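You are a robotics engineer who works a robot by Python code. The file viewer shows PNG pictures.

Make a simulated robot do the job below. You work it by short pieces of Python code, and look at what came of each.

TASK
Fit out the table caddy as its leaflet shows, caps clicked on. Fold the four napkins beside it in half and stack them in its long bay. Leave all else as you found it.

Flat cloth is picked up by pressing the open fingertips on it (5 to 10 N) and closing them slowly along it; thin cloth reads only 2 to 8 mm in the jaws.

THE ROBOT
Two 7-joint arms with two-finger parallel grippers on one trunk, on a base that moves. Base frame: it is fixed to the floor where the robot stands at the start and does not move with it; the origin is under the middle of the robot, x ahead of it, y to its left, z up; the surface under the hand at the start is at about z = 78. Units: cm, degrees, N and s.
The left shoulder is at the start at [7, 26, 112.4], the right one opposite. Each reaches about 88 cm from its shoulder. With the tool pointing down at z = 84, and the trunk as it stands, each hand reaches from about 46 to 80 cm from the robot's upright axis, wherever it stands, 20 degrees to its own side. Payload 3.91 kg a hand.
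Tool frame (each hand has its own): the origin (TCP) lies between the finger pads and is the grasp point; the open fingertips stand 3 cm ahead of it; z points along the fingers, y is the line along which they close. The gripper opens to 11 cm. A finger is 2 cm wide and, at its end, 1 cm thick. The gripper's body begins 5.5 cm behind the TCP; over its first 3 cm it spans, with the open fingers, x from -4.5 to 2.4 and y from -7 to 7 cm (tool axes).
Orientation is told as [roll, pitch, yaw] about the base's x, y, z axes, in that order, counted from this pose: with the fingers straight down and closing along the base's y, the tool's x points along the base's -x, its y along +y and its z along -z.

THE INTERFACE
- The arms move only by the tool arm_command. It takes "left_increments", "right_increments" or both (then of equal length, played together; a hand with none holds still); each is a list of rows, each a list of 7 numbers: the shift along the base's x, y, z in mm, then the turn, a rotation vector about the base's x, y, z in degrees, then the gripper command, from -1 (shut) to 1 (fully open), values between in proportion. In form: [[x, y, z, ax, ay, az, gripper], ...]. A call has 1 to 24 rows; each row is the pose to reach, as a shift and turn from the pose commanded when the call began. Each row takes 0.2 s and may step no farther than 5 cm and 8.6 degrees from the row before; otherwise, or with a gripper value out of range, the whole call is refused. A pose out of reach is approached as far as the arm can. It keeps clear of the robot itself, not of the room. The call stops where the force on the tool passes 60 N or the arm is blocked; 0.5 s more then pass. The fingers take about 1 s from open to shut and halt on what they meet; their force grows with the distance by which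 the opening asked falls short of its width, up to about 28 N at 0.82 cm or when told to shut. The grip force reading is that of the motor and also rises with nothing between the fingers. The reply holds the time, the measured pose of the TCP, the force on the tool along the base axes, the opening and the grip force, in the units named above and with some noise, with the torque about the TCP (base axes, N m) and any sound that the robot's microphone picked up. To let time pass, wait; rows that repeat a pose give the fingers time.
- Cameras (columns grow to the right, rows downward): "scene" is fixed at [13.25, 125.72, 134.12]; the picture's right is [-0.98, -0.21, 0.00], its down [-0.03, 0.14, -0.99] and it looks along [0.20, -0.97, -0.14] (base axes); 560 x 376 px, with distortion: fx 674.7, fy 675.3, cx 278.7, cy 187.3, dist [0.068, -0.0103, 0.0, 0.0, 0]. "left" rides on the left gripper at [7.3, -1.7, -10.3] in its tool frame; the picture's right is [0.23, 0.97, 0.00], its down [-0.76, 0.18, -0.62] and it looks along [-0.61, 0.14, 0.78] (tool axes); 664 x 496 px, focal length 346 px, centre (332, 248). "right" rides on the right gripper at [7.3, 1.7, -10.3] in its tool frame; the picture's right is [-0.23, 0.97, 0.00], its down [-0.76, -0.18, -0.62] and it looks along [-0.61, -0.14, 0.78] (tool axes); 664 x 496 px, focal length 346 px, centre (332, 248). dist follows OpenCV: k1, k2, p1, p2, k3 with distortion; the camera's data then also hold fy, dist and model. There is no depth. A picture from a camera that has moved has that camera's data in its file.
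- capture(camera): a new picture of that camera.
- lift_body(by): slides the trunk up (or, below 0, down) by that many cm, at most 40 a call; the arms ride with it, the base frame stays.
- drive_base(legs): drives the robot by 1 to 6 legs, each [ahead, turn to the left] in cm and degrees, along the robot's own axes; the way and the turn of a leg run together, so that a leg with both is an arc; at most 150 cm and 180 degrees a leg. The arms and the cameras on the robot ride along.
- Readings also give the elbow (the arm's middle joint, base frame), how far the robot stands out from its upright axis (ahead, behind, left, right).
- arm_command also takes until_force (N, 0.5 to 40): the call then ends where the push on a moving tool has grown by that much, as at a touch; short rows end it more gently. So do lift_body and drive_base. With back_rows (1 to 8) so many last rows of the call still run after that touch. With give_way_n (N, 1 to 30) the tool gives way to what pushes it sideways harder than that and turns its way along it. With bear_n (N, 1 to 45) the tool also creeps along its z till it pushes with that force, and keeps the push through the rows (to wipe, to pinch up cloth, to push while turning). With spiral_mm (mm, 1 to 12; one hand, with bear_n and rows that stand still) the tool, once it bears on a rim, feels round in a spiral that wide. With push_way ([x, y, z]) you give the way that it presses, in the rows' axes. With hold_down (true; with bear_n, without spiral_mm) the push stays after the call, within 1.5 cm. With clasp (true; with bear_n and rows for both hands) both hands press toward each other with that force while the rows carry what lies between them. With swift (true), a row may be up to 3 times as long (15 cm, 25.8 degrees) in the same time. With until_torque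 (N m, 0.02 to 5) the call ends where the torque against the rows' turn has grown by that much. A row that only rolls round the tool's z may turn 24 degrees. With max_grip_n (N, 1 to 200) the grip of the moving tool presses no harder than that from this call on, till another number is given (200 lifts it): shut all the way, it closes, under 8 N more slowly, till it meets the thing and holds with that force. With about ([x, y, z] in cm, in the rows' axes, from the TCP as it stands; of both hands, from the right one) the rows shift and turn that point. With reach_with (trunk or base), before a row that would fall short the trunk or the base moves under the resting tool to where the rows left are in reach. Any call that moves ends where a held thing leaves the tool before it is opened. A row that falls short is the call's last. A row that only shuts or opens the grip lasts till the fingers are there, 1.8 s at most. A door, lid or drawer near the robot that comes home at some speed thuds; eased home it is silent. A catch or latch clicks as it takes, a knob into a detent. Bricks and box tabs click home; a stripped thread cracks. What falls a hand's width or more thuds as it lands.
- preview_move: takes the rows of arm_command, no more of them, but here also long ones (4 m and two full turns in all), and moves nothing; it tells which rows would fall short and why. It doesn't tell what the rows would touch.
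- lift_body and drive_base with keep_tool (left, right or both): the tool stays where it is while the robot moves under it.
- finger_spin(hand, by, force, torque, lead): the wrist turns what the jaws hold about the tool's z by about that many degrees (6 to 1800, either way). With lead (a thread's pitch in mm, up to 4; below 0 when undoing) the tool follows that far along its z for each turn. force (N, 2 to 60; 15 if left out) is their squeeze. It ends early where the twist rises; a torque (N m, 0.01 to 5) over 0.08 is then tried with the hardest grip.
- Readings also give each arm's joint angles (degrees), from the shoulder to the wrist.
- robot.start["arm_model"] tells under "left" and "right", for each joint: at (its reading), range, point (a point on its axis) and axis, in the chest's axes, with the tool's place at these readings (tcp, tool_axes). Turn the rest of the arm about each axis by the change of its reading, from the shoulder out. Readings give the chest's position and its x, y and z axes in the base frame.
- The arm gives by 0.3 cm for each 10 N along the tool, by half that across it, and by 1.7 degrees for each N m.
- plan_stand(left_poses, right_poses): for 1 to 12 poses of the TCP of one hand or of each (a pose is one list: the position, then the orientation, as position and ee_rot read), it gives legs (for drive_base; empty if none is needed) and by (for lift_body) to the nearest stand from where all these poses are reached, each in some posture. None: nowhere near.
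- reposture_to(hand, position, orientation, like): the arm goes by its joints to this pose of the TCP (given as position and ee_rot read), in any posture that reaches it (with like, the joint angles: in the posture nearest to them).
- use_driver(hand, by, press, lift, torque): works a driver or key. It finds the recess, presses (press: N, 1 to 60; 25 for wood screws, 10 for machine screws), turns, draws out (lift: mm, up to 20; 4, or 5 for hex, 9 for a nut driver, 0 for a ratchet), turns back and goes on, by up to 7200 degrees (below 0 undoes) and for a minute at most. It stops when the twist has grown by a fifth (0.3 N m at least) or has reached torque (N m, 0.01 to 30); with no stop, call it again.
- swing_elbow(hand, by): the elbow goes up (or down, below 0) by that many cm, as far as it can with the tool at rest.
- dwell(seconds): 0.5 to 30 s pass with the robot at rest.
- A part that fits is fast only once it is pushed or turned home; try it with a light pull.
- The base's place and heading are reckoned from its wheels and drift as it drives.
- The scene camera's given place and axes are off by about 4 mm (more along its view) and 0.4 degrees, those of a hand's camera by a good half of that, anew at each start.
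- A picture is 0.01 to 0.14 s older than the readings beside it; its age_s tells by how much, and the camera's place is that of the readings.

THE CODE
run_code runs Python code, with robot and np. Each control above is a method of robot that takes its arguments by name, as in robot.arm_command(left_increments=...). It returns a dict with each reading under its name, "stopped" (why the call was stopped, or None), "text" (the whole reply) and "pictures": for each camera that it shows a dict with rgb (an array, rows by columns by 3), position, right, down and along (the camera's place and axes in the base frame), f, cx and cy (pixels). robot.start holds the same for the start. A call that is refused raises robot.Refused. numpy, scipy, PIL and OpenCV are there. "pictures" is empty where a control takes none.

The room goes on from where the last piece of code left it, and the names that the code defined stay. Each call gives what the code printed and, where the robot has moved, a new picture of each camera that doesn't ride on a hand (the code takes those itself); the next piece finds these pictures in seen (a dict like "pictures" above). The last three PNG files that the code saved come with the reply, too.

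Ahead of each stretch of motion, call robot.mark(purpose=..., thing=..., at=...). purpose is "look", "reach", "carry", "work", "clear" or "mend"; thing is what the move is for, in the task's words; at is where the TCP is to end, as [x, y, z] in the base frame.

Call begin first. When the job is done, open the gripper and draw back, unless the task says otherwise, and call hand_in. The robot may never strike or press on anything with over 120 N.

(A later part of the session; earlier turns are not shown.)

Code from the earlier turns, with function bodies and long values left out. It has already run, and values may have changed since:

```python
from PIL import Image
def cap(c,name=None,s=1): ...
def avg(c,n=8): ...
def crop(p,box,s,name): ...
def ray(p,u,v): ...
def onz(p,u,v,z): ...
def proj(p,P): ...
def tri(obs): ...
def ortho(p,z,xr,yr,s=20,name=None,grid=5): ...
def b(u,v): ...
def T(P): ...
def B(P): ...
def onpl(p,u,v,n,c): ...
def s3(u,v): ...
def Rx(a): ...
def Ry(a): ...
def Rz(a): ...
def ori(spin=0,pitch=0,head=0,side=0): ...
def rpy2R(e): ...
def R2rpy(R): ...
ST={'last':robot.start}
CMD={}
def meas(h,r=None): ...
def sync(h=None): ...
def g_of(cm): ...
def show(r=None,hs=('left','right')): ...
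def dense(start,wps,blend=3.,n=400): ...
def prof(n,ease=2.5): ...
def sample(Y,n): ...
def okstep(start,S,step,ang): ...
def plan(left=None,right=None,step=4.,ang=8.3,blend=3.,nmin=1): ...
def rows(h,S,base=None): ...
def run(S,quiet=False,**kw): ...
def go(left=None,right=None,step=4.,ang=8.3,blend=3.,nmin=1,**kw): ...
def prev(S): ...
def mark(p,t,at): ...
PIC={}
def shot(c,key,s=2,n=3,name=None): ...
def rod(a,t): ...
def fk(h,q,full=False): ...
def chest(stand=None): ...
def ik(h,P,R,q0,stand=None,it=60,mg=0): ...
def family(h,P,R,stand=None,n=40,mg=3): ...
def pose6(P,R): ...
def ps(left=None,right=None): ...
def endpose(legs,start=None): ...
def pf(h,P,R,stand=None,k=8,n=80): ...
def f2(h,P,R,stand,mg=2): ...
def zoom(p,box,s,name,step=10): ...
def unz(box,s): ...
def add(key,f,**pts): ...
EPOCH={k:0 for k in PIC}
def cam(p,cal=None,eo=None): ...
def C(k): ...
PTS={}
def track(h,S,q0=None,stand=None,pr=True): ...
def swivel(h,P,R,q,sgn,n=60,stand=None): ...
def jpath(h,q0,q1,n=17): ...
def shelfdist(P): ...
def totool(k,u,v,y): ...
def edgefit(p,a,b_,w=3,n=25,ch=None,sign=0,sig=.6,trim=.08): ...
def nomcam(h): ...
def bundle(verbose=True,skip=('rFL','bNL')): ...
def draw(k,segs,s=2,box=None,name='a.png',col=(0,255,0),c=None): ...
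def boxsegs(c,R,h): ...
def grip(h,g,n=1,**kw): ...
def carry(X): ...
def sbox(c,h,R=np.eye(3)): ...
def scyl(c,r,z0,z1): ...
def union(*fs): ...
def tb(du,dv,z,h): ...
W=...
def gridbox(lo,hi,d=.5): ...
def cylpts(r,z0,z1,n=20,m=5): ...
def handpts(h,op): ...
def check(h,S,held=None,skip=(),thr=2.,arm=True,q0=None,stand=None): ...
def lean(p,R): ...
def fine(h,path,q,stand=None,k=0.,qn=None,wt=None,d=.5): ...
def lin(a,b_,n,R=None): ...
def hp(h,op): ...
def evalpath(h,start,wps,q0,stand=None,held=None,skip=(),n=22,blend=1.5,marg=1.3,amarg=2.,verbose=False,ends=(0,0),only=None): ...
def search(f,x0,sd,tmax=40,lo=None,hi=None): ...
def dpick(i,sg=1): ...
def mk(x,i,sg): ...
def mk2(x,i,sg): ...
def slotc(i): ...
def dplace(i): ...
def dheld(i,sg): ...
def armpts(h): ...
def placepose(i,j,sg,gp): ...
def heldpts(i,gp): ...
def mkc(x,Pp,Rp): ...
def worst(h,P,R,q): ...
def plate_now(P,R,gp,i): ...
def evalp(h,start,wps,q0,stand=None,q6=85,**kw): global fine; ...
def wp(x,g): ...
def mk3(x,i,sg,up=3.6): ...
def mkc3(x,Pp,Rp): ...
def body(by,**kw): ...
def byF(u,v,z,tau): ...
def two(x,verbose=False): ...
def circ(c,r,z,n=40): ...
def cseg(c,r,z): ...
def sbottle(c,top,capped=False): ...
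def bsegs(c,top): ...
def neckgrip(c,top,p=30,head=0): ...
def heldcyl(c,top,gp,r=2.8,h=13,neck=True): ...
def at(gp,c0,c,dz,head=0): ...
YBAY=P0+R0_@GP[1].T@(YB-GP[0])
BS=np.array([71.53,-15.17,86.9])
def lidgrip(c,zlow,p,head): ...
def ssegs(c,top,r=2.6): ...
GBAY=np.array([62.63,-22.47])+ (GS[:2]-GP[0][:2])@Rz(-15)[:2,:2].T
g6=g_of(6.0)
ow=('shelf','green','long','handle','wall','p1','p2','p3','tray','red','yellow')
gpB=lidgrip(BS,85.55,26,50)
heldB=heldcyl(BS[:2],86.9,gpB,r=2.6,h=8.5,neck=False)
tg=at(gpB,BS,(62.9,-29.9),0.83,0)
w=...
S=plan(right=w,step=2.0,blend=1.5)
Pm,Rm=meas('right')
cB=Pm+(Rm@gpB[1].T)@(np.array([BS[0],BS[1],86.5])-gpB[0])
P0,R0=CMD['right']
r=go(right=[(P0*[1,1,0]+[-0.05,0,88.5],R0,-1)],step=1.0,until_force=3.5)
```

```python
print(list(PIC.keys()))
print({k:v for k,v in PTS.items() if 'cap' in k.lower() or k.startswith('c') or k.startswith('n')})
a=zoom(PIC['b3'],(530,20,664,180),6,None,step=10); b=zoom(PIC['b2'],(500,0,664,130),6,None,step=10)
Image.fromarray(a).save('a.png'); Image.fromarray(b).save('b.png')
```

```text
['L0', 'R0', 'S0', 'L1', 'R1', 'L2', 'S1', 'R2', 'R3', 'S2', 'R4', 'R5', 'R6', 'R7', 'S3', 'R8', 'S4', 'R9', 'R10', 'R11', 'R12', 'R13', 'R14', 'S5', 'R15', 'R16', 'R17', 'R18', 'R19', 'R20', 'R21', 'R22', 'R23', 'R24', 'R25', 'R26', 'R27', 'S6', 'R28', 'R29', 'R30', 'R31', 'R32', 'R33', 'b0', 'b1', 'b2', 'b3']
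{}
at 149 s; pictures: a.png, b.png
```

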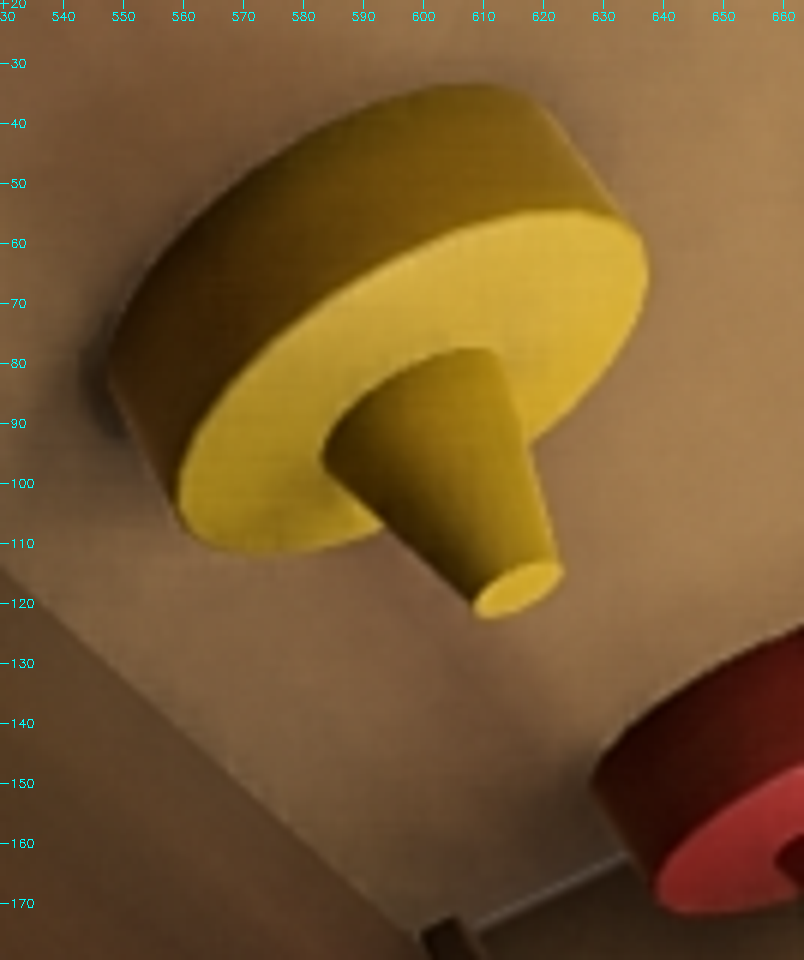

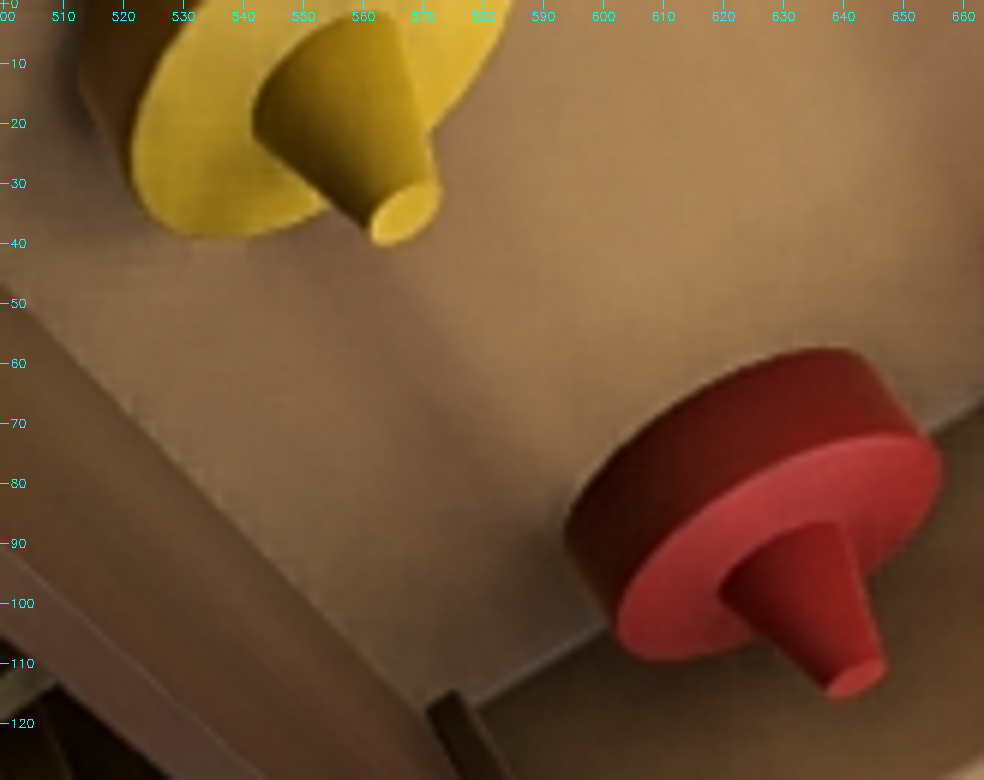

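```python
from scipy.optimize import least_squares
def cdist(c,cen,r,z,px):
    t=np.linspace(0,2*np.pi,721); X=np.c_[cen[0]+r*np.cos(t),cen[1]+r*np.sin(t),np.full(len(t),z)]
    uv=proj(c,X); out=[]
    for p in px:
        d=uv-p; i=np.argmin((d**2).sum(1)); i=min(max(i,1),len(t)-2); tg=uv[i+1]-uv[i-1]; tg/=np.linalg.norm(tg); out.append(d[i,0]*tg[1]-d[i,1]*tg[0])
    return np.array(out)
f3=unz((530,20,664,180),6); f2=unz((500,0,664,130),6)
A=lambda f,L:np.array([f(*p) for p in L])
ytop3=A(f3,[(179,495),(200,435),(260,355),(350,283),(450,232),(560,210),(625,223),(648,270),(625,340),(570,408),(350,541),(270,553),(205,540)])
ybot3=A(f3,[(110,360),(135,285),(200,205),(300,135),(400,93),(470,84),(520,93)])
ytip3=A(f3,[(518,590)]); 
ytop2=A(f2,[(132,160),(145,90),(180,30),(150,215),(215,239),(290,225),(455,103),(500,35)])
ytip2=A(f2,[(406,214)])
rtop2=A(f2,[(617,625),(650,560),(720,500),(800,456),(885,435),(935,447),(938,490),(900,545),(730,650),(665,660),(628,650)])
rbot2=A(f2,[(566,530),(595,470),(660,410),(740,366),(820,348),(855,355)])
rtip2=A(f2,[(856,678)])
rtop3=A(f3,[(657,890),(680,845),(740,797),(795,768),(690,912),(760,908)]); rbot3=A(f3,[(591,775),(620,725),(700,670),(790,628)])
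c2,c3=C('b2'),C('b3')
def res(x):
    yu,yv,ru,rv,r,zt,zn,zb=x
    return np.r_[cdist(c3,(yu,yv),r,zt,ytop3),cdist(c3,(yu,yv),r,zb,ybot3),cdist(c2,(yu,yv),r,zt,ytop2),(proj(c3,np.array([[yu,yv,zn]]))-ytip3).ravel(),(proj(c2,np.array([[yu,yv,zn]]))-ytip2).ravel(),
      cdist(c2,(ru,rv),r,zt,rtop2),cdist(c2,(ru,rv),r,zb,rbot2),(proj(c2,np.array([[ru,rv,zn]]))-rtip2).ravel(),cdist(c3,(ru,rv),r,zt,rtop3),cdist(c3,(ru,rv),r,zb,rbot3)]
s=least_squares(res,[54.5,-17.55,53.5,-5.25,1.85,81,83.2,79.25]); print(s.x, s.fun.std()); print(s.fun.round(1))
s=least_squares(lambda x:res(np.r_[x,79.25]),[54.5,-17.55,53.5,-5.25,1.85,81,83.2]); print(s.x, s.fun.std())
for k in ('tray','long','handle'):
    pass
```

```text
[ 54.49 -17.38  53.41  -5.06   1.78  80.82  83.13  79.1 ] 0.624969647788775
[ 0.3 -0.3  0.2  0.6  0.7  0.  -0.1 -0.6 -0.3  0.1  0.6  0.1  0.3  0.4  0.5  0.7  0.  -0.4 -1.  -1.  -1.3 -0.2  0.1 -1.5 -1.1 -0.5  0.3  0.8  0.7 -0.8 -1.2
  1.  -0.5 -0.2 -0.   0.3  0.5  1.   0.4  0.2  0.3 -0.1 -0.3 -0.7 -0.1  0.2  0.2  0.  -0.1 -0.3  0.4  1.   0.3  0.3 -0.1  1.1  1.2  1.1  0.8 -0.1 -0.5]
[ 54.49 -17.55  53.42  -5.3    1.77  80.95  83.26] 0.6690036561767843
at 149 s; pictures: none, as the robot has not moved
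```

```python
YC=np.array([54.49,-17.5]); RC=np.array([53.42,-5.25]); FL=79.22
Pn,Rn=CMD['right']
BBAY=(Pn+(Rn@gpB[1].T)@(np.array([BS[0],BS[1],86.5])-gpB[0]))[:2]; print(BBAY)
W['blue']=scyl(BBAY,2.6,79.2,87.7)
def scap(c,z0): return union(scyl(c,1.77,z0,z0+1.7),scyl(c,.65,z0,z0+2.8),scyl(c,.4,z0,z0+4.0))
W['rcap']=scap(RC,FL); W['ycap']=scap(YC,FL)
def capgrip(c,R,tip=0.5,z0=FL):
    "fingertip centre 'tip' above the cap's bottom; pad centre line through the cap axis at 1.15 above its bottom"
    z=R[:,2]; X=np.array([c[0],c[1],z0+1.15]); tipc=X+z*((z0+tip-X[2])/z[2]); return tipc-2.6*z,R
def heldcap(c,gp,z0=FL):
    X=np.vstack([cylpts(1.77,z0,z0+1.7,24,3),cylpts(.5,z0+1.7,z0+4,8,3)])+[c[0],c[1],0]; return (X-gp[0])@gp[1],3.55
q0=np.array(ST['last']['right_joint angles'])
ow=('shelf','green','blue','long','handle','wall','p1','p2','p3','tray','red','yellow','rcap')
g55=g_of(5.5)
res=[]
for p in (8,12,16):
  for head in (0,10,20):
    gp=capgrip(YC,ori(0,p,head))
    for back in (0,1.5,3):
      for mid in ((55,-30.5,93),(54,-28,92),(53,-28,91)):
        wps=[(Pn+[0,0,3.0],Rn,g6),(np.array(mid,float),ori(0,(p+26)/2,(head+50)/2),g55),(gp[0]+[-back-.5,0,6.5],gp[1],g55),(gp[0]+[0,0,1.8],gp[1],g55),(gp[0],gp[1],g55)]
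        c,q=evalp('right',(Pn,Rn,g6),wps,q0,only=ow,ends=(2,0),n=26,skip=(('fing','tray'),('fing','blue')))
        res.append((round(c,1),p,head,back,mid,wps))
res.sort(key=lambda x:x[0])
for x in res[:12]: print(x[:5])
evalp('right',(Pn,Rn,g6),res[0][5],q0,only=ow,ends=(2,0),n=26,verbose=True)
```

```text
[ 62.83 -29.88]
(np.float64(3.1), 16, 0, 1.5, (55, -30.5, 93))
(np.float64(3.2), 16, 0, 0, (55, -30.5, 93))
(np.float64(3.3), 16, 0, 3, (55, -30.5, 93))
(np.float64(3.4), 16, 10, 3, (55, -30.5, 93))
(np.float64(3.5), 16, 10, 1.5, (55, -30.5, 93))
(np.float64(4.4), 12, 0, 3, (55, -30.5, 93))
(np.float64(4.8), 12, 0, 1.5, (55, -30.5, 93))
(np.float64(5.8), 16, 20, 3, (55, -30.5, 93))
(np.float64(5.9), 16, 10, 0, (55, -30.5, 93))
(np.float64(8.1), 16, 20, 1.5, (55, -30.5, 93))
(np.float64(8.5), 12, 0, 0, (55, -30.5, 93))
(np.float64(9.3), 12, 10, 3, (55, -30.5, 93))
cost 16.5 len 30 jt 310 jstep 8 err 0.02 limit margin [97. 68. 64. 25. 26. 59. 21.] {'fing/tray': 0.1, 'fing/long': 2.3, 'fing/handle': 1.1, 'fing/green': 2.4, 'fing/blue': 1.3, 'body/handle': 1.3}
    [ 62.3 -30.4  90.6] [ 35.  74. -79.  98. -24.  -9.  67.] elb [ 42. -51. 130.] j5 [ 55. -40. 114.]
    [ 60.  -30.5  92.4] [ 34.  77. -79. 106. -24. -17.  77.] elb [ 41. -53. 131.] j5 [ 53. -40. 116.]
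    [ 56.8 -30.5  92.8] [ 32.  79. -80. 114. -23. -28.  89.] elb [ 40. -53. 132.] j5 [ 50. -39. 117.]
    [ 54.4 -28.   92.2] [ 32.  75. -80. 119. -28. -39. 104.] elb [ 41. -52. 130.] j5 [ 49. -35. 116.]
    [ 53.1 -22.4  90.3] [ 35.  64. -80. 119. -43. -51. 128.] elb [ 44. -48. 125.] j5 [ 50. -28. 114.]
    [ 52.3 -17.6  87.9] [ 37.  52. -80. 115. -58. -56. 151.] elb [ 47. -42. 120.] j5 [ 51. -21. 112.]
    [ 54.  -17.5  82.2] [ 33.  50. -83. 103. -40. -53. 133.] elb [ 46. -41. 118.] j5 [ 52. -22. 106.]
    max|q6| 56 total 16.5
at 149 s; pictures: none, as the robot has not moved
```

```python
gpY=capgrip(YC,ori(0,15,0),tip=.55); print(gpY[0])
wY=[(Pn+[0,0,3.0],Rn,g6),(np.array([55,-30.5,93.]),ori(0,20,25),g55),(gpY[0]+[-2,0,6.5],gpY[1],g55),(gpY[0]+[0,0,1.8],gpY[1],g55),(gpY[0],gpY[1],g55)]
c,qY=evalp('right',(Pn,Rn,g6),wY,q0,only=ow,ends=(2,0),n=26,verbose=True)
heldY=heldcap(YC,gpY)
dzH=92.22+1.0-FL
wYc=[(*at(gpY,YC,YC,1.5),-1),(*at(gpY,YC,YC+[-1.5,0],7),-1),(*at(gpY,YC,YC+[-.8,.5],15.8),-1),(*at(gpY,YC,YBAY,15.8),-1),(*at(gpY,YC,YBAY,dzH),-1),(*at(gpY,YC,YBAY,91.0-FL),-1)]
c,qY2=evalp('right',(*gpY,-1),wYc,qY,only=ow,held=heldY,n=30,verbose=True,skip=(('held','tray'),('fing','tray'),('held','yellow')))
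PY=at(gpY,YC,YBAY,91.0-FL)
W['yellow0']=W['yellow']; W['yellow']=sbottle(YBAY[:2],92.22,True)
ow2=('shelf','green','blue','long','handle','wall','p1','p2','p3','tray','red','yellow')
for sp,side in ((90,0),(80,0),(90,10),(90,-10)):
    R=Rx(side)@ori(sp,0,0)
    gpR=capgrip(RC,R,tip=.55)
    wR=[(PY[0]+[0,0,4.5],PY[1],g55),(np.array([55,-10,99.]),ori(sp*.6,5,0),g55),(gpR[0]+[-1,0,10],R,g55),(gpR[0]+[-.3,0,4],R,g55),(gpR[0],R,g55)]
    print(sp,side)
    c,qR=evalp('right',(*PY,g55),wR,qY2,only=ow2,ends=(2,0),n=30,verbose=True)
```

```text
[ 53.98 -17.5   82.28]
cost 15.1 len 30 jt 306 jstep 7 err 0.02 limit margin [98. 68. 65. 25. 24. 60. 20.] {'fing/tray': 0.2, 'fing/long': 2.3, 'fing/handle': 1.1, 'fing/green': 2.4, 'fing/blue': 1.3, 'body/handle': 1.2}
    [ 62.3 -30.4  90.6] [ 35.  74. -79.  98. -24.  -9.  67.] elb [ 42. -51. 130.] j5 [ 55. -40. 114.]
    [ 59.9 -30.5  92.4] [ 34.  77. -79. 106. -24. -17.  77.] elb [ 41. -53. 131.] j5 [ 53. -40. 116.]
    [ 56.8 -30.5  92.8] [ 32.  79. -79. 113. -25. -28.  89.] elb [ 40. -53. 132.] j5 [ 51. -39. 117.]
    [ 54.4 -28.   92.2] [ 32.  75. -80. 118. -31. -39. 105.] elb [ 41. -52. 130.] j5 [ 50. -35. 116.]
    [ 53.1 -22.4  90.4] [ 35.  64. -80. 119. -46. -50. 129.] elb [ 44. -48. 125.] j5 [ 51. -28. 114.]
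    [ 52.3 -17.6  88. ] [ 37.  52. -81. 115. -60. -55. 152.] elb [ 47. -42. 120.] j5 [ 52. -21. 112.]
    [ 54.  -17.5  82.3] [ 34.  50. -82. 102. -42. -52. 135.] elb [ 46. -41. 118.] j5 [ 52. -22. 106.]
    max|q6| 55 total 15.1
cost 31.0 len 28 jt 232 jstep 7 err 1.41 limit margin [100.  71.  65.  16.   1.  61.   1.] {'fing/long': 2.3, 'fing/handle': 1.7, 'fing/yellow': 0.4, 'body/handle': 1.1, 'held/long': 1.7, 'held/handle': 1.4, 'held/p2': 2.4}
    [ 54.  -17.5  83.3] [ 34.  50. -82. 104. -45. -52. 137.] elb [ 46. -41. 119.] j5 [ 52. -22. 107.]
    [ 53.  -17.5  87.2] [ 37.  52. -80. 112. -57. -54. 149.] elb [ 47. -42. 120.] j5 [ 52. -21. 111.]
    [ 52.7 -17.3  92.1] [ 43.  52. -79. 121. -75. -53. 167.] elb [ 49. -41. 122.] j5 [ 52. -19. 117.]
    [ 53.2 -17.   97.1] [ 45.  54. -73. 128. -83. -47. 171.] elb [ 49. -42. 124.] j5 [ 53. -19. 122.]
    [ 56.2 -16.2  98.1] [ 51.  53. -76. 124. -83. -43. 171.] elb [ 51. -41. 125.] j5 [ 55. -18. 123.]
    [ 61.  -15.   98.1] [ 58.  49. -79. 115. -82. -40. 169.] elb [ 53. -38. 126.] j5 [ 59. -16. 123.]
    [ 62.1 -14.7  94.1] [ 53.  48. -80. 107. -73. -42. 158.] elb [ 53. -38. 124.] j5 [ 60. -17. 119.]
    max|q6| 54 total 31.0
90 0
cost 40.8 len 31 jt 267 jstep 5 err 0.02 limit margin [102.  52.  47.  24.   1.  74.   6.] {'fing/tray': 0.5, 'fing/long': 0.0, 'fing/handle': 1.3, 'fing/red': 1.8, 'fing/yellow': 1.4, 'body/long': 2.2, 'body/red': 0.3}
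    [ 62.1 -14.7  96.3] [ 56.  48. -79. 110. -78. -41. 163.] elb [ 53. -38. 125.] j5 [ 60. -16. 122.]
    [ 60.5 -13.6  98.7] [ 60.  48. -81. 115. -83. -36. 159.] elb [ 54. -37. 127.] j5 [ 59. -15. 124.]
    [ 57.9 -11.9  98.8] [ 64.  45. -87. 118. -83. -32. 146.] elb [ 55. -36. 128.] j5 [ 58. -13. 125.]
    [ 55.3 -10.2  99. ] [ 68.  41. -93. 120. -83. -28. 134.] elb [ 57. -33. 129.] j5 [ 57. -10. 125.]
    [54.  -8.2 96.5] [ 66.  37. -95. 116. -80. -29. 117.] elb [ 57. -31. 127.] j5 [ 56.  -8. 122.]
    [52.6 -5.5 92.7] [ 63.  32. -97. 109. -76. -29.  94.] elb [ 57. -28. 125.] j5 [ 56.  -5. 119.]
    [53.4 -5.2 82.4] [  54.   29. -100.   89.  -60.  -31.   72.] elb [ 54. -27. 119.] j5 [ 57.  -6. 108.]
    max|q6| 41 total 40.8
80 0
cost 48.1 len 31 jt 256 jstep 4 err 0.02 limit margin [102.  52.  47.  24.   1.  74.   6.] {'fing/tray': 0.2, 'fing/long': -0.1, 'fing/handle': 1.2, 'fing/red': 2.0, 'fing/yellow': 1.5, 'body/long': 2.2, 'body/red': 0.5}
    [ 62.1 -14.7  96.1] [ 56.  48. -79. 110. -78. -41. 163.] elb [ 53. -38. 125.] j5 [ 60. -16. 121.]
    [ 60.6 -13.7  98.7] [ 60.  48. -81. 115. -83. -36. 161.] elb [ 54. -37. 127.] j5 [ 59. -15. 124.]
    [ 57.9 -11.9  98.8] [ 64.  45. -87. 118. -83. -32. 150.] elb [ 56. -36. 128.] j5 [ 58. -13. 125.]
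    [ 55.2 -10.1  99. ] [ 68.  41. -94. 120. -83. -28. 139.] elb [ 57. -33. 129.] j5 [ 56. -10. 125.]
    [53.9 -8.  96.2] [ 66.  37. -95. 116. -80. -29. 123.] elb [ 57. -31. 127.] j5 [ 56.  -8. 122.]
    [52.5 -5.4 92.3] [ 62.  32. -97. 108. -76. -29. 102.] elb [ 57. -28. 124.] j5 [ 56.  -5. 118.]
    [53.4 -5.2 82.4] [  54.   29. -100.   89.  -60.  -31.   82.] elb [ 54. -27. 119.] j5 [ 57.  -6. 108.]
    max|q6| 41 total 48.1
90 10
cost 44.0 len 31 jt 282 jstep 6 err 0.02 limit margin [102.  59.  51.  24.   1.  74.   6.] {'fing/tray': 0.3, 'fing/long': 0.0, 'fing/handle': 1.2, 'fing/red': 1.8, 'fing/yellow': 1.4, 'body/long': 1.6, 'body/handle': 2.1, 'body/red': 0.3, 'wrist/handle': 3.5}
    [ 62.1 -14.7  96.3] [ 56.  48. -79. 110. -78. -41. 163.] elb [ 53. -38. 125.] j5 [ 60. -16. 122.]
    [ 60.5 -13.6  98.7] [ 60.  48. -81. 115. -83. -36. 159.] elb [ 54. -37. 127.] j5 [ 59. -15. 124.]
    [ 57.9 -11.9  98.8] [ 64.  45. -87. 118. -83. -32. 146.] elb [ 56. -36. 128.] j5 [ 58. -13. 125.]
    [ 55.2 -10.2  99. ] [ 68.  41. -94. 120. -83. -28. 134.] elb [ 57. -33. 129.] j5 [ 56. -10. 125.]
    [54.  -8.3 96.4] [ 64.  41. -93. 118. -76. -31. 112.] elb [ 56. -33. 127.] j5 [ 56. -10. 122.]
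    [52.6 -5.9 92.7] [ 59.  40. -94. 112. -65. -30.  83.] elb [ 55. -33. 124.] j5 [ 56. -11. 118.]
    [53.4 -5.6 82.3] [ 49.  36. -96.  93. -48. -29.  61.] elb [ 52. -32. 119.] j5 [ 57. -12. 107.]
    max|q6| 41 total 44.0
90 -10
cost 44.4 len 31 jt 270 jstep 5 err 0.02 limit margin [101.  43.  40.  24.   1.  74.   6.] {'fing/tray': 0.2, 'fing/long': 0.0, 'fing/handle': 1.4, 'fing/red': 2.0, 'fing/yellow': 1.4, 'body/long': 2.2, 'body/red': 0.4}
    [ 62.1 -14.7  96.3] [ 56.  48. -79. 110. -78. -41. 163.] elb [ 53. -38. 125.] j5 [ 60. -16. 122.]
    [ 60.5 -13.6  98.7] [ 60.  48. -81. 115. -83. -36. 159.] elb [ 54. -37. 127.] j5 [ 59. -15. 124.]
    [ 57.8 -11.9  98.8] [ 64.  45. -87. 118. -83. -32. 146.] elb [ 56. -36. 128.] j5 [ 58. -13. 125.]
    [ 55.2 -10.1  99. ] [ 69.  41. -94. 120. -83. -28. 133.] elb [ 57. -33. 129.] j5 [ 56. -10. 125.]
    [54.  -8.  96.4] [ 68.  34. -98. 114. -83. -26. 120.] elb [ 58. -29. 128.] j5 [ 56.  -6. 122.]
    [52.6 -5.2 92.7] [  67.   24. -103.  104.  -83.  -25.  103.] elb [ 58. -22. 126.] j5 [ 56.  -0. 118.]
    [53.4 -4.9 82.3] [  58.   20. -107.   83.  -69.  -28.   83.] elb [ 55. -21. 120.] j5 [ 57.  -1. 108.]
    max|q6| 41 total 44.4
at 149 s; pictures: none, as the robot has not moved
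```

```python
W['yellow']=W['yellow0']
res=[]
for p,head in ((15,0),(15,10),(18,10),(18,20),(20,20)):
    gp=capgrip(YC,ori(0,p,head),tip=.55)
    w1=[(Pn+[0,0,3.0],Rn,g6),(np.array([55,-30.5,93.]),ori(0,(p+26)/2,(head+50)/2),g55),(gp[0]+[-2,-.5,6.5],gp[1],g55),(gp[0]+[0,0,1.8],gp[1],g55),(gp[0],gp[1],g55)]
    sk=(('fing','tray'),('fing','blue'),('held','tray'),('held','yellow'),('fing','yellow'))
    c1,q1=evalp('right',(Pn,Rn,g6),w1,q0,only=ow,ends=(2,0),n=26,skip=sk)
    hd=heldcap(YC,gp)
    for h2 in (20,35,50):
      for bk in (1.5,3):
        w2=[(*at(gp,YC,YC,1.5),-1),(*at(gp,YC,YC+[-bk,0],7,(h2-head)*.4),-1),(*at(gp,YC,YC+[-bk/2,.5],15.8,(h2-head)*.9),-1),(*at(gp,YC,YBAY,15.8,h2-head),-1),(*at(gp,YC,YBAY,dzH,h2-head),-1),(*at(gp,YC,YBAY,91.0-FL,h2-head),-1)]
        c2,q2=evalp('right',(*gp,-1),w2,q1,only=ow,held=hd,n=30,skip=sk)
        res.append((round(c1+c2,1),round(c1,1),p,head,h2,bk,gp,w1,w2,q1,q2))
res.sort(key=lambda x:x[0])
for x in res[:10]: print(x[:6])
x=res[0]
evalp('right',(Pn,Rn,g6),x[7],q0,only=ow,ends=(2,0),n=26,skip=sk,verbose=True)
evalp('right',(*x[6],-1),x[8],x[9],only=ow,held=heldcap(YC,x[6]),n=30,skip=sk,verbose=True)
```

```text
(np.float64(5.4), np.float64(2.9), 18, 10, 20, 3)
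(np.float64(5.6), np.float64(2.9), 18, 10, 20, 1.5)
(np.float64(5.9), np.float64(3.0), 20, 20, 20, 3)
(np.float64(6.5), np.float64(3.2), 15, 0, 20, 1.5)
(np.float64(6.5), np.float64(3.0), 20, 20, 20, 1.5)
(np.float64(6.7), np.float64(3.2), 15, 0, 20, 3)
(np.float64(8.5), np.float64(3.2), 15, 0, 35, 3)
(np.float64(8.8), np.float64(4.5), 18, 20, 20, 3)
(np.float64(8.9), np.float64(3.2), 15, 0, 35, 1.5)
(np.float64(9.1), np.float64(2.9), 18, 10, 35, 3)
cost 2.9 len 30 jt 268 jstep 6 err 0.02 limit margin [96. 67. 64. 25. 39. 59. 42.] {'fing/long': 1.7, 'fing/handle': 1.1, 'fing/green': 2.3, 'body/handle': 1.2}
    [ 62.3 -30.4  90.5] [ 35.  74. -79.  97. -23.  -9.  67.] elb [ 42. -51. 130.] j5 [ 55. -40. 114.]
    [ 59.8 -30.5  92.4] [ 34.  77. -79. 106. -23. -17.  75.] elb [ 40. -53. 131.] j5 [ 53. -40. 116.]
    [ 56.2 -30.5  92.9] [ 31.  80. -80. 114. -21. -27.  86.] elb [ 39. -53. 132.] j5 [ 50. -39. 117.]
    [ 54.1 -27.   91.8] [ 31.  74. -80. 119. -25. -39.  98.] elb [ 41. -52. 129.] j5 [ 49. -35. 115.]
    [ 52.9 -21.9  90.1] [ 33.  65. -81. 119. -36. -50. 116.] elb [ 43. -48. 125.] j5 [ 49. -29. 114.]
    [ 52.4 -18.   87.5] [ 34.  56. -81. 115. -44. -56. 129.] elb [ 45. -44. 121.] j5 [ 50. -23. 111.]
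    [ 53.9 -17.6  82.2] [ 31.  52. -83. 104. -30. -52. 116.] elb [ 45. -43. 119.] j5 [ 50. -24. 106.]
    max|q6| 56 total 2.9
cost 2.5 len 29 jt 236 jstep 4 err 0.02 limit margin [98. 76. 65. 12.  9. 58. 19.] {'fing/long': 1.9, 'fing/handle': 1.2, 'body/handle': 1.3, 'held/long': 1.7, 'held/handle': 1.4, 'held/p2': 2.4}
    [ 53.8 -17.6  83.3] [ 32.  53. -82. 106. -33. -52. 118.] elb [ 45. -43. 119.] j5 [ 50. -24. 107.]
    [ 52.1 -17.6  87. ] [ 33.  56. -81. 115. -41. -55. 125.] elb [ 45. -44. 121.] j5 [ 50. -24. 110.]
    [ 51.4 -17.5  92. ] [ 39.  57. -81. 124. -57. -56. 138.] elb [ 46. -44. 123.] j5 [ 50. -22. 116.]
    [ 52.3 -17.2  97.1] [ 48.  57. -81. 131. -74. -51. 152.] elb [ 49. -44. 125.] j5 [ 51. -21. 121.]
    [ 55.6 -16.4  98. ] [ 51.  57. -79. 127. -74. -46. 148.] elb [ 50. -43. 126.] j5 [ 54. -20. 123.]
    [ 60.8 -15.2  98. ] [ 53.  54. -77. 118. -71. -41. 140.] elb [ 51. -42. 126.] j5 [ 58. -20. 123.]
    [ 62.  -14.9  94. ] [ 49.  53. -77. 110. -62. -42. 129.] elb [ 50. -41. 124.] j5 [ 59. -20. 119.]
    max|q6| 57 total 2.5
at 149 s; pictures: none, as the robot has not moved
```

```python
gpY,wY,wYc=x[6],x[7],x[8]
mark('clear','blue shaker',Pn+[0,0,3])
r=grip('right',g6,1,quiet=True); print(r['right_opening'], r['right_wrist_force'])
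mark('reach','yellow cap',gpY[0])
S=plan(right=wY[:3]+[(gpY[0]+[0,0,2.2],gpY[1],g55)],step=2.6,blend=1.5); print(len(S['right'])); prev(S)
r=run(S)
shot('right','c0'); EPOCH['c0']=1
draw('c0',cseg(YC,1.77,FL)+cseg(YC,1.77,FL+1.7)+cseg(YC,.3,FL+4),2,name='a.png')
```

```text
6.03 [-0.1, 0.2, 0.2]
15
15 rows: every row is in reach
t 153.2 stopped: None
  right uvz [ 53.85 -17.61  84.45] rpy [  0.  -18.2  10.1] F [-0.44  0.07  0.1 ] M [-0.04 -0.05  0.01] open 5.44 grip 0.1 elbow [ 44.57 -43.25 119.4 ] q [31.5, 53.5, -80.7, 108.0, -35.7, -53.1, 120.1]
  | right joints allow a turn about the tool's z of: [190.0, -320.0]
  | stops so far: 1
at 153 s; pictures: scene, c0.png, a.png
```

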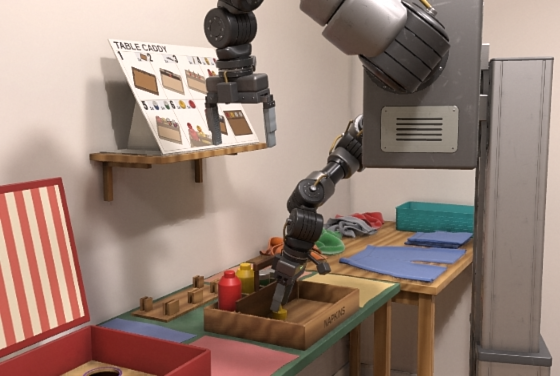

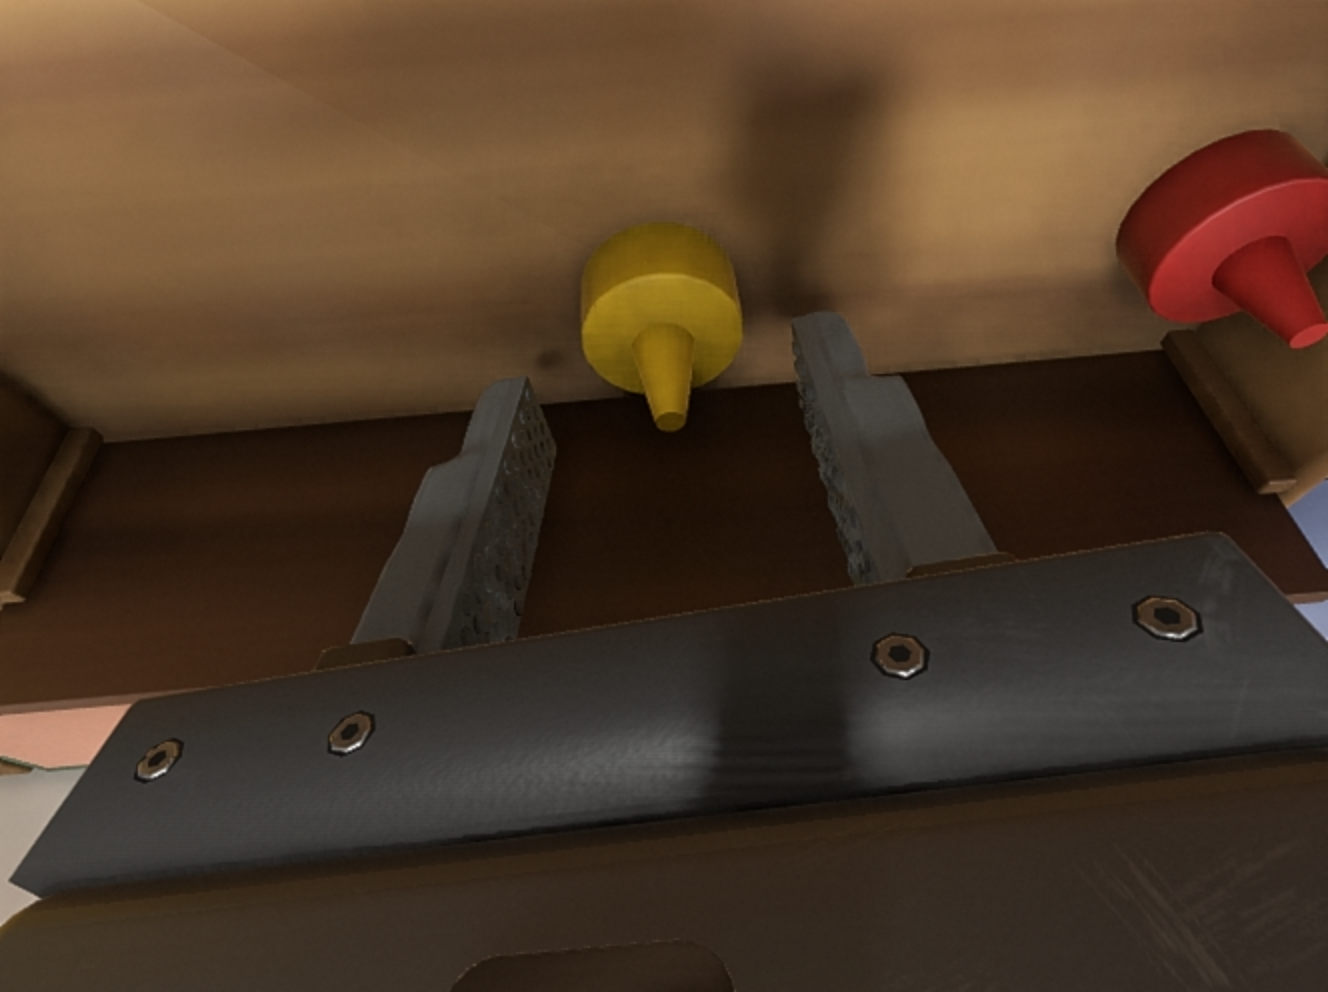

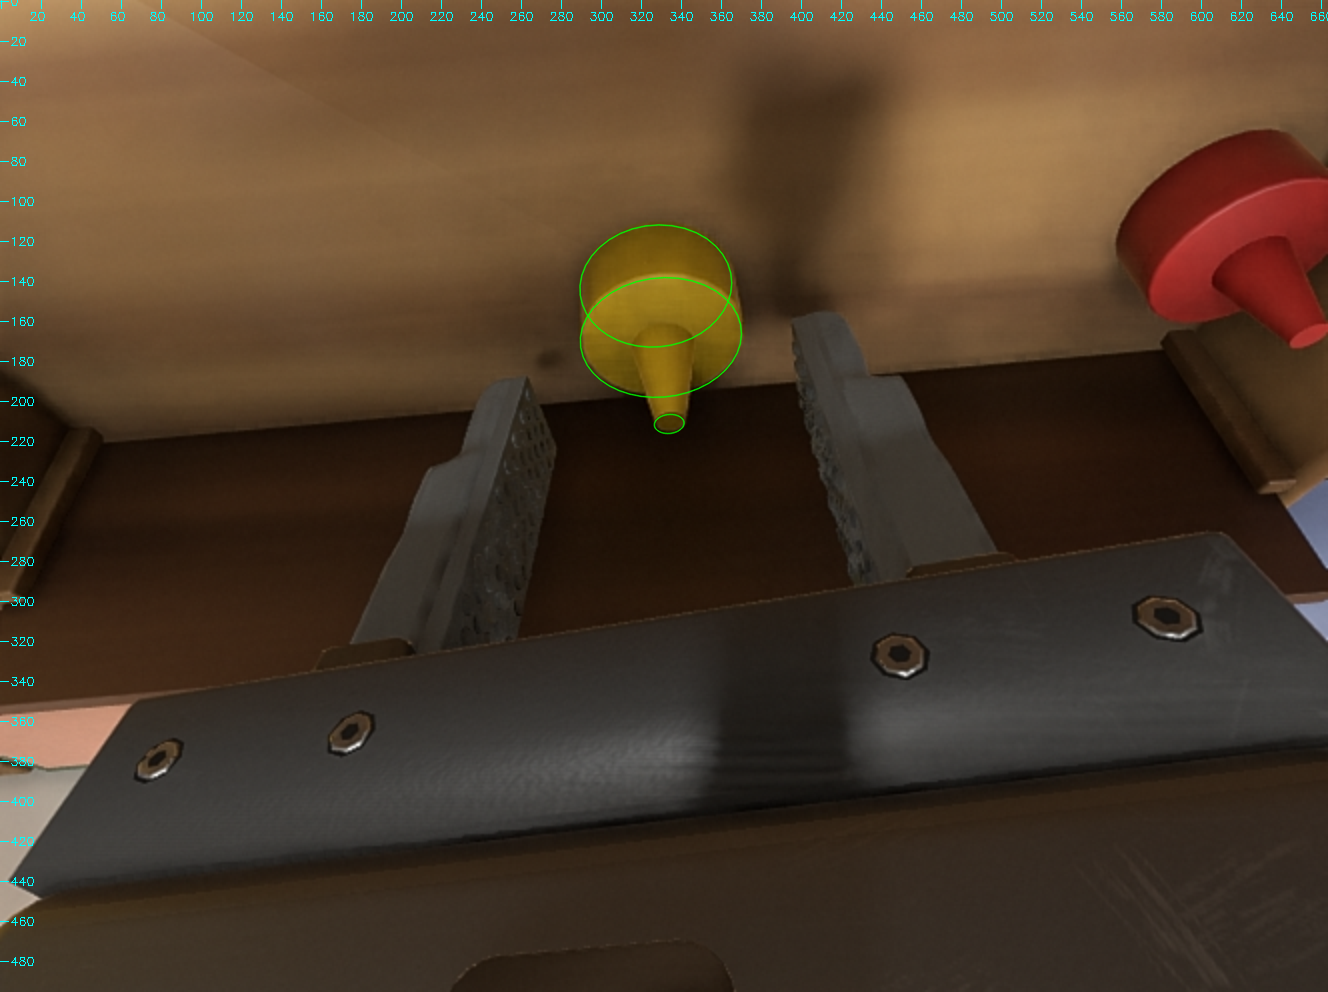

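```python
r=go(right=[(gpY[0],gpY[1],g_of(4.8))],step=1.1,until_force=4)
if not r['stopped']:
    r=grip('right',-1,1,max_grip_n=200)
shot('right','c1'); EPOCH['c1']=1
draw('c1',cseg(YC,1.77,FL)+cseg(YC,1.77,FL+1.6)+cseg(YC,.3,FL+4),4,box=(220,90,450,300),name='a.png')
```

```text
t 154.6 stopped: None
  right uvz [ 53.82 -17.63  82.26] rpy [ -0.  -17.7  10.1] F [-0.26 -0.19  0.2 ] M [ 0.01 -0.03  0.02] open 4.85 grip 0.1 elbow [ 44.17 -42.64 118.4 ] q [30.1, 51.9, -81.5, 103.9, -31.3, -51.6, 116.1]
  | right joints allow a turn about the tool's z of: [190.0, -320.0]
  | stops so far: 1
t 155.7 stopped: None
  right uvz [ 53.85 -17.67  82.22] rpy [  0.  -17.9  10.1] F [-0.35  0.1   0.7 ] M [-0.04 -0.    0.01] open 3.18 grip 27.6 elbow [ 44.46 -42.55 118.6 ] q [30.8, 51.9, -83.0, 103.7, -30.3, -51.3, 116.1]
  | right joints allow a turn about the tool's z of: [190.0, -320.0]
  | stops so far: 1
at 156 s; pictures: scene, c1.png, a.png
```

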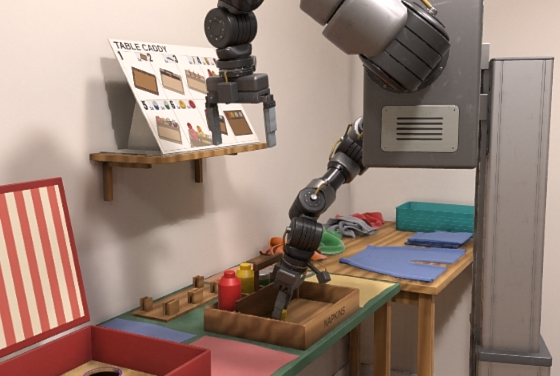

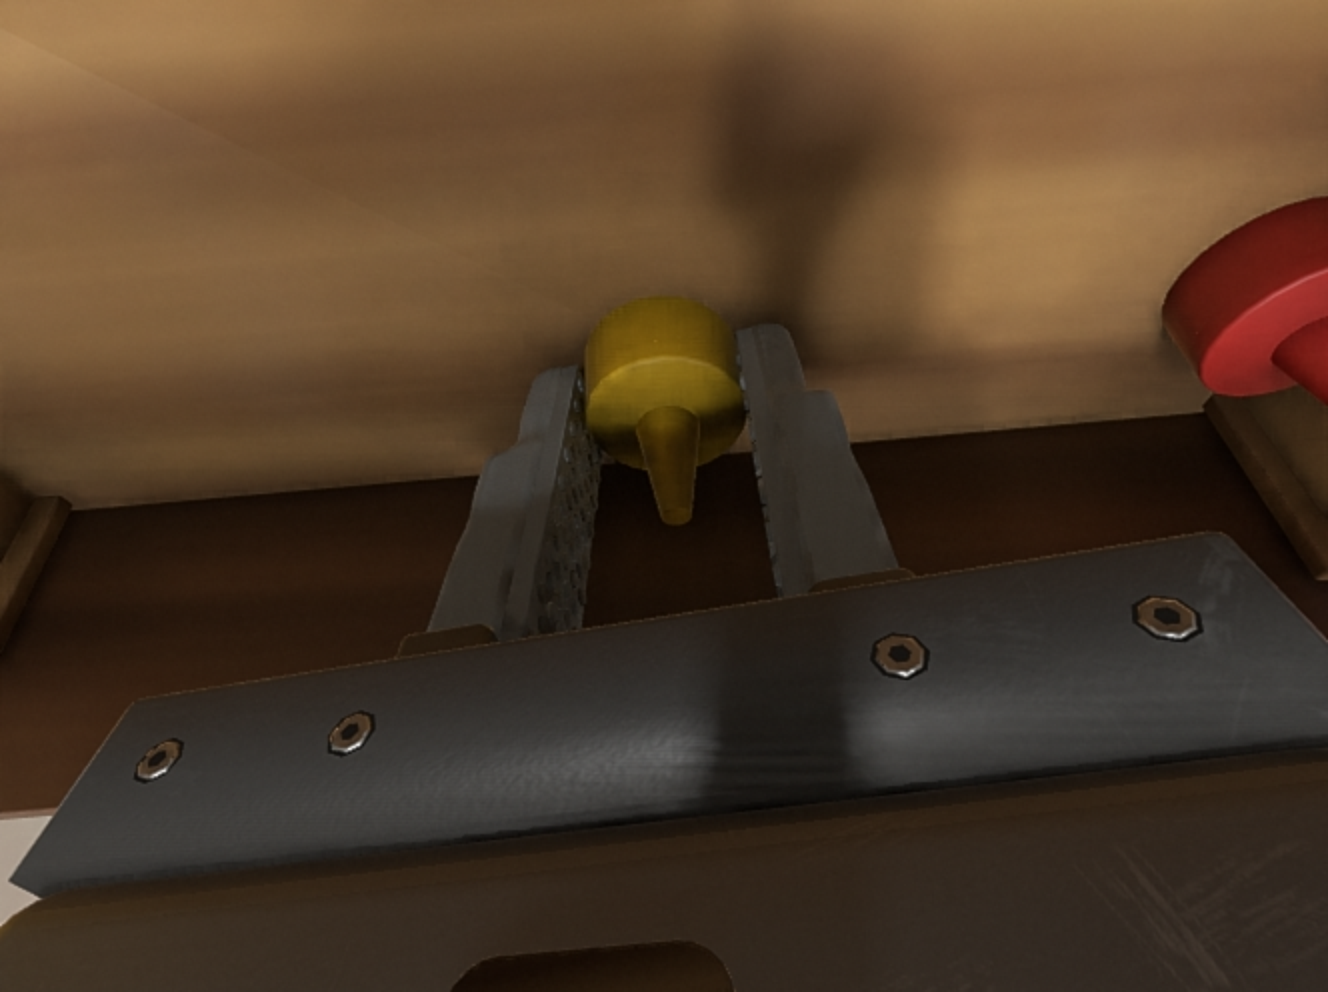

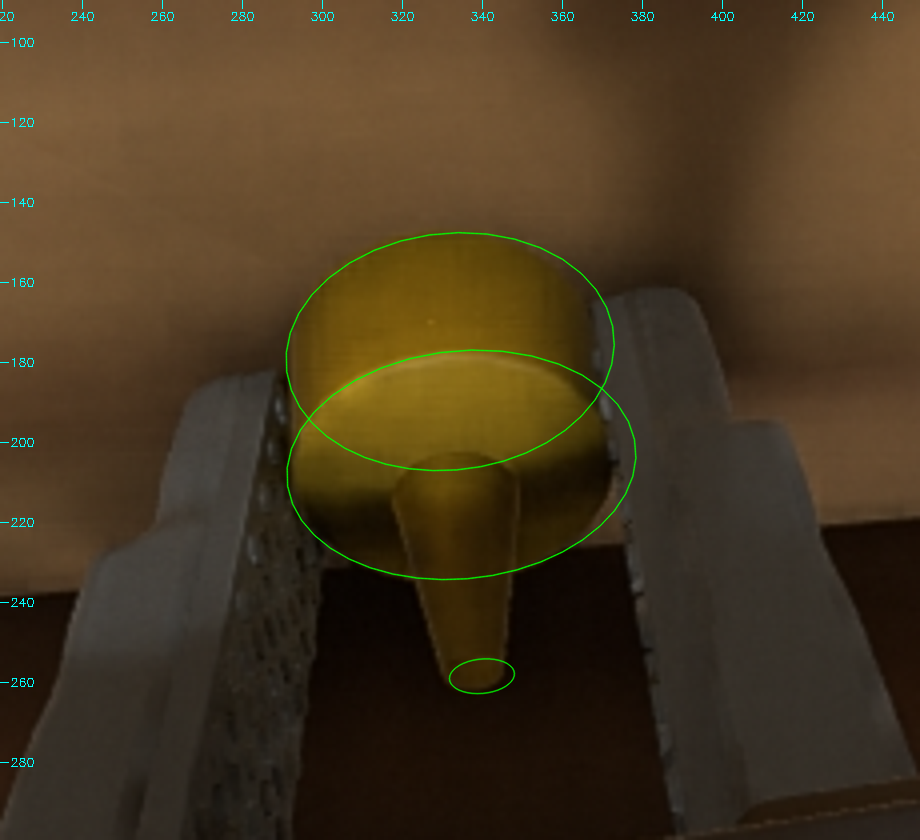

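```python
W.pop('ycap',None)
gpY=meas('right')
# cap centre: on the jaws' mid plane
def onmid(c,gp,z=FL+1.1):
    X=np.array([c[0],c[1],z]); y=gp[1][:,1]; return (X-y*((X-gp[0])@y))[:2]
YC2=onmid(YC,gpY); print(YC2)
hY=12
w=[(*at(gpY,YC2,YC2,1.5),-1),(*at(gpY,YC2,YC2+[-2.3,0],7,4),-1),(*at(gpY,YC2,YC2+[-1.2,.5],15.9,10),-1),(*at(gpY,YC2,YBAY,15.9,hY),-1),(*at(gpY,YC2,YBAY,dzH,hY),-1)]
evalp('right',(*gpY,-1),w,np.array(ST['last']['right_joint angles']),only=ow,held=heldcap(YC2,gpY),n=30,skip=sk,verbose=True)
mark('carry','yellow cap',at(gpY,YC2,YBAY,91-FL,hY)[0])
S=plan(right=w,step=2.4,blend=1.5); print(len(S['right'])); prev(S)
r=run(S)
shot('right','c2'); EPOCH['c2']=1
def capnow(gp,c0,h='right'):
    Pm,Rm=meas(h); Q=Rm@gp[1].T; return Pm+Q@(np.array([c0[0],c0[1],FL])-gp[0]),Q[:,2]
cb,ax=capnow(gpY,YC2); print(cb,ax)
draw('c2',cseg(cb[:2],1.77,cb[2])+cseg(cb[:2],1.77,cb[2]+1.6)+cseg(YBAY[:2],1.33,92.22)+cseg(YBAY[:2],1.33,91.0)+cseg(YBAY[:2],1.8,91.0),4,box=(220,40,450,280),name='a.png')
```

```text
[ 54.5  -17.55]
cost 2.2 len 27 jt 213 jstep 3 err 0.02 limit margin [97. 76. 65. 13. 10. 59. 22.] {'fing/long': 1.9, 'fing/handle': 1.7, 'body/handle': 1.2, 'held/long': 1.7, 'held/handle': 1.5, 'held/p2': 2.4}
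    [ 53.8 -17.7  83.2] [ 31.  53. -82. 105. -33. -52. 118.] elb [ 45. -43. 119.] j5 [ 50. -24. 107.]
    [ 52.6 -17.7  86.8] [ 33.  55. -81. 114. -41. -54. 124.] elb [ 45. -44. 121.] j5 [ 50. -24. 110.]
    [ 51.8 -17.6  91.4] [ 38.  57. -80. 122. -55. -55. 134.] elb [ 46. -45. 123.] j5 [ 50. -23. 115.]
    [ 52.4 -17.4  96.2] [ 46.  58. -80. 129. -70. -51. 147.] elb [ 48. -44. 125.] j5 [ 51. -21. 120.]
    [ 54.5 -16.8  98.1] [ 50.  58. -79. 129. -73. -46. 148.] elb [ 49. -44. 126.] j5 [ 53. -21. 123.]
    [ 59.2 -15.6  98.1] [ 52.  56. -77. 120. -71. -41. 139.] elb [ 50. -42. 127.] j5 [ 57. -20. 123.]
    [ 62.  -14.9  96.2] [ 51.  54. -76. 112. -66. -40. 131.] elb [ 51. -41. 126.] j5 [ 59. -20. 121.]
    max|q6| 56 total 2.2
14
14 rows: every row is in reach
t 158.9 stopped: None
  right uvz [ 62.   -14.96  96.26] rpy [ -0.3 -17.8  21.9] F [-0.25  0.13 -0.1 ] M [-0.03 -0.04  0.01] open 3.4 grip 28.4 elbow [ 51.19 -41.28 126.3 ] q [53.9, 53.7, -79.8, 112.7, -64.9, -39.6, 132.1]
  | right joints allow a turn about the tool's z of: [40.0, -310.0]
  | stops so far: 1
[ 62.62 -14.73  93.26] [-0.    0.01  1.  ]
at 159 s; pictures: scene, c2.png, a.png
```

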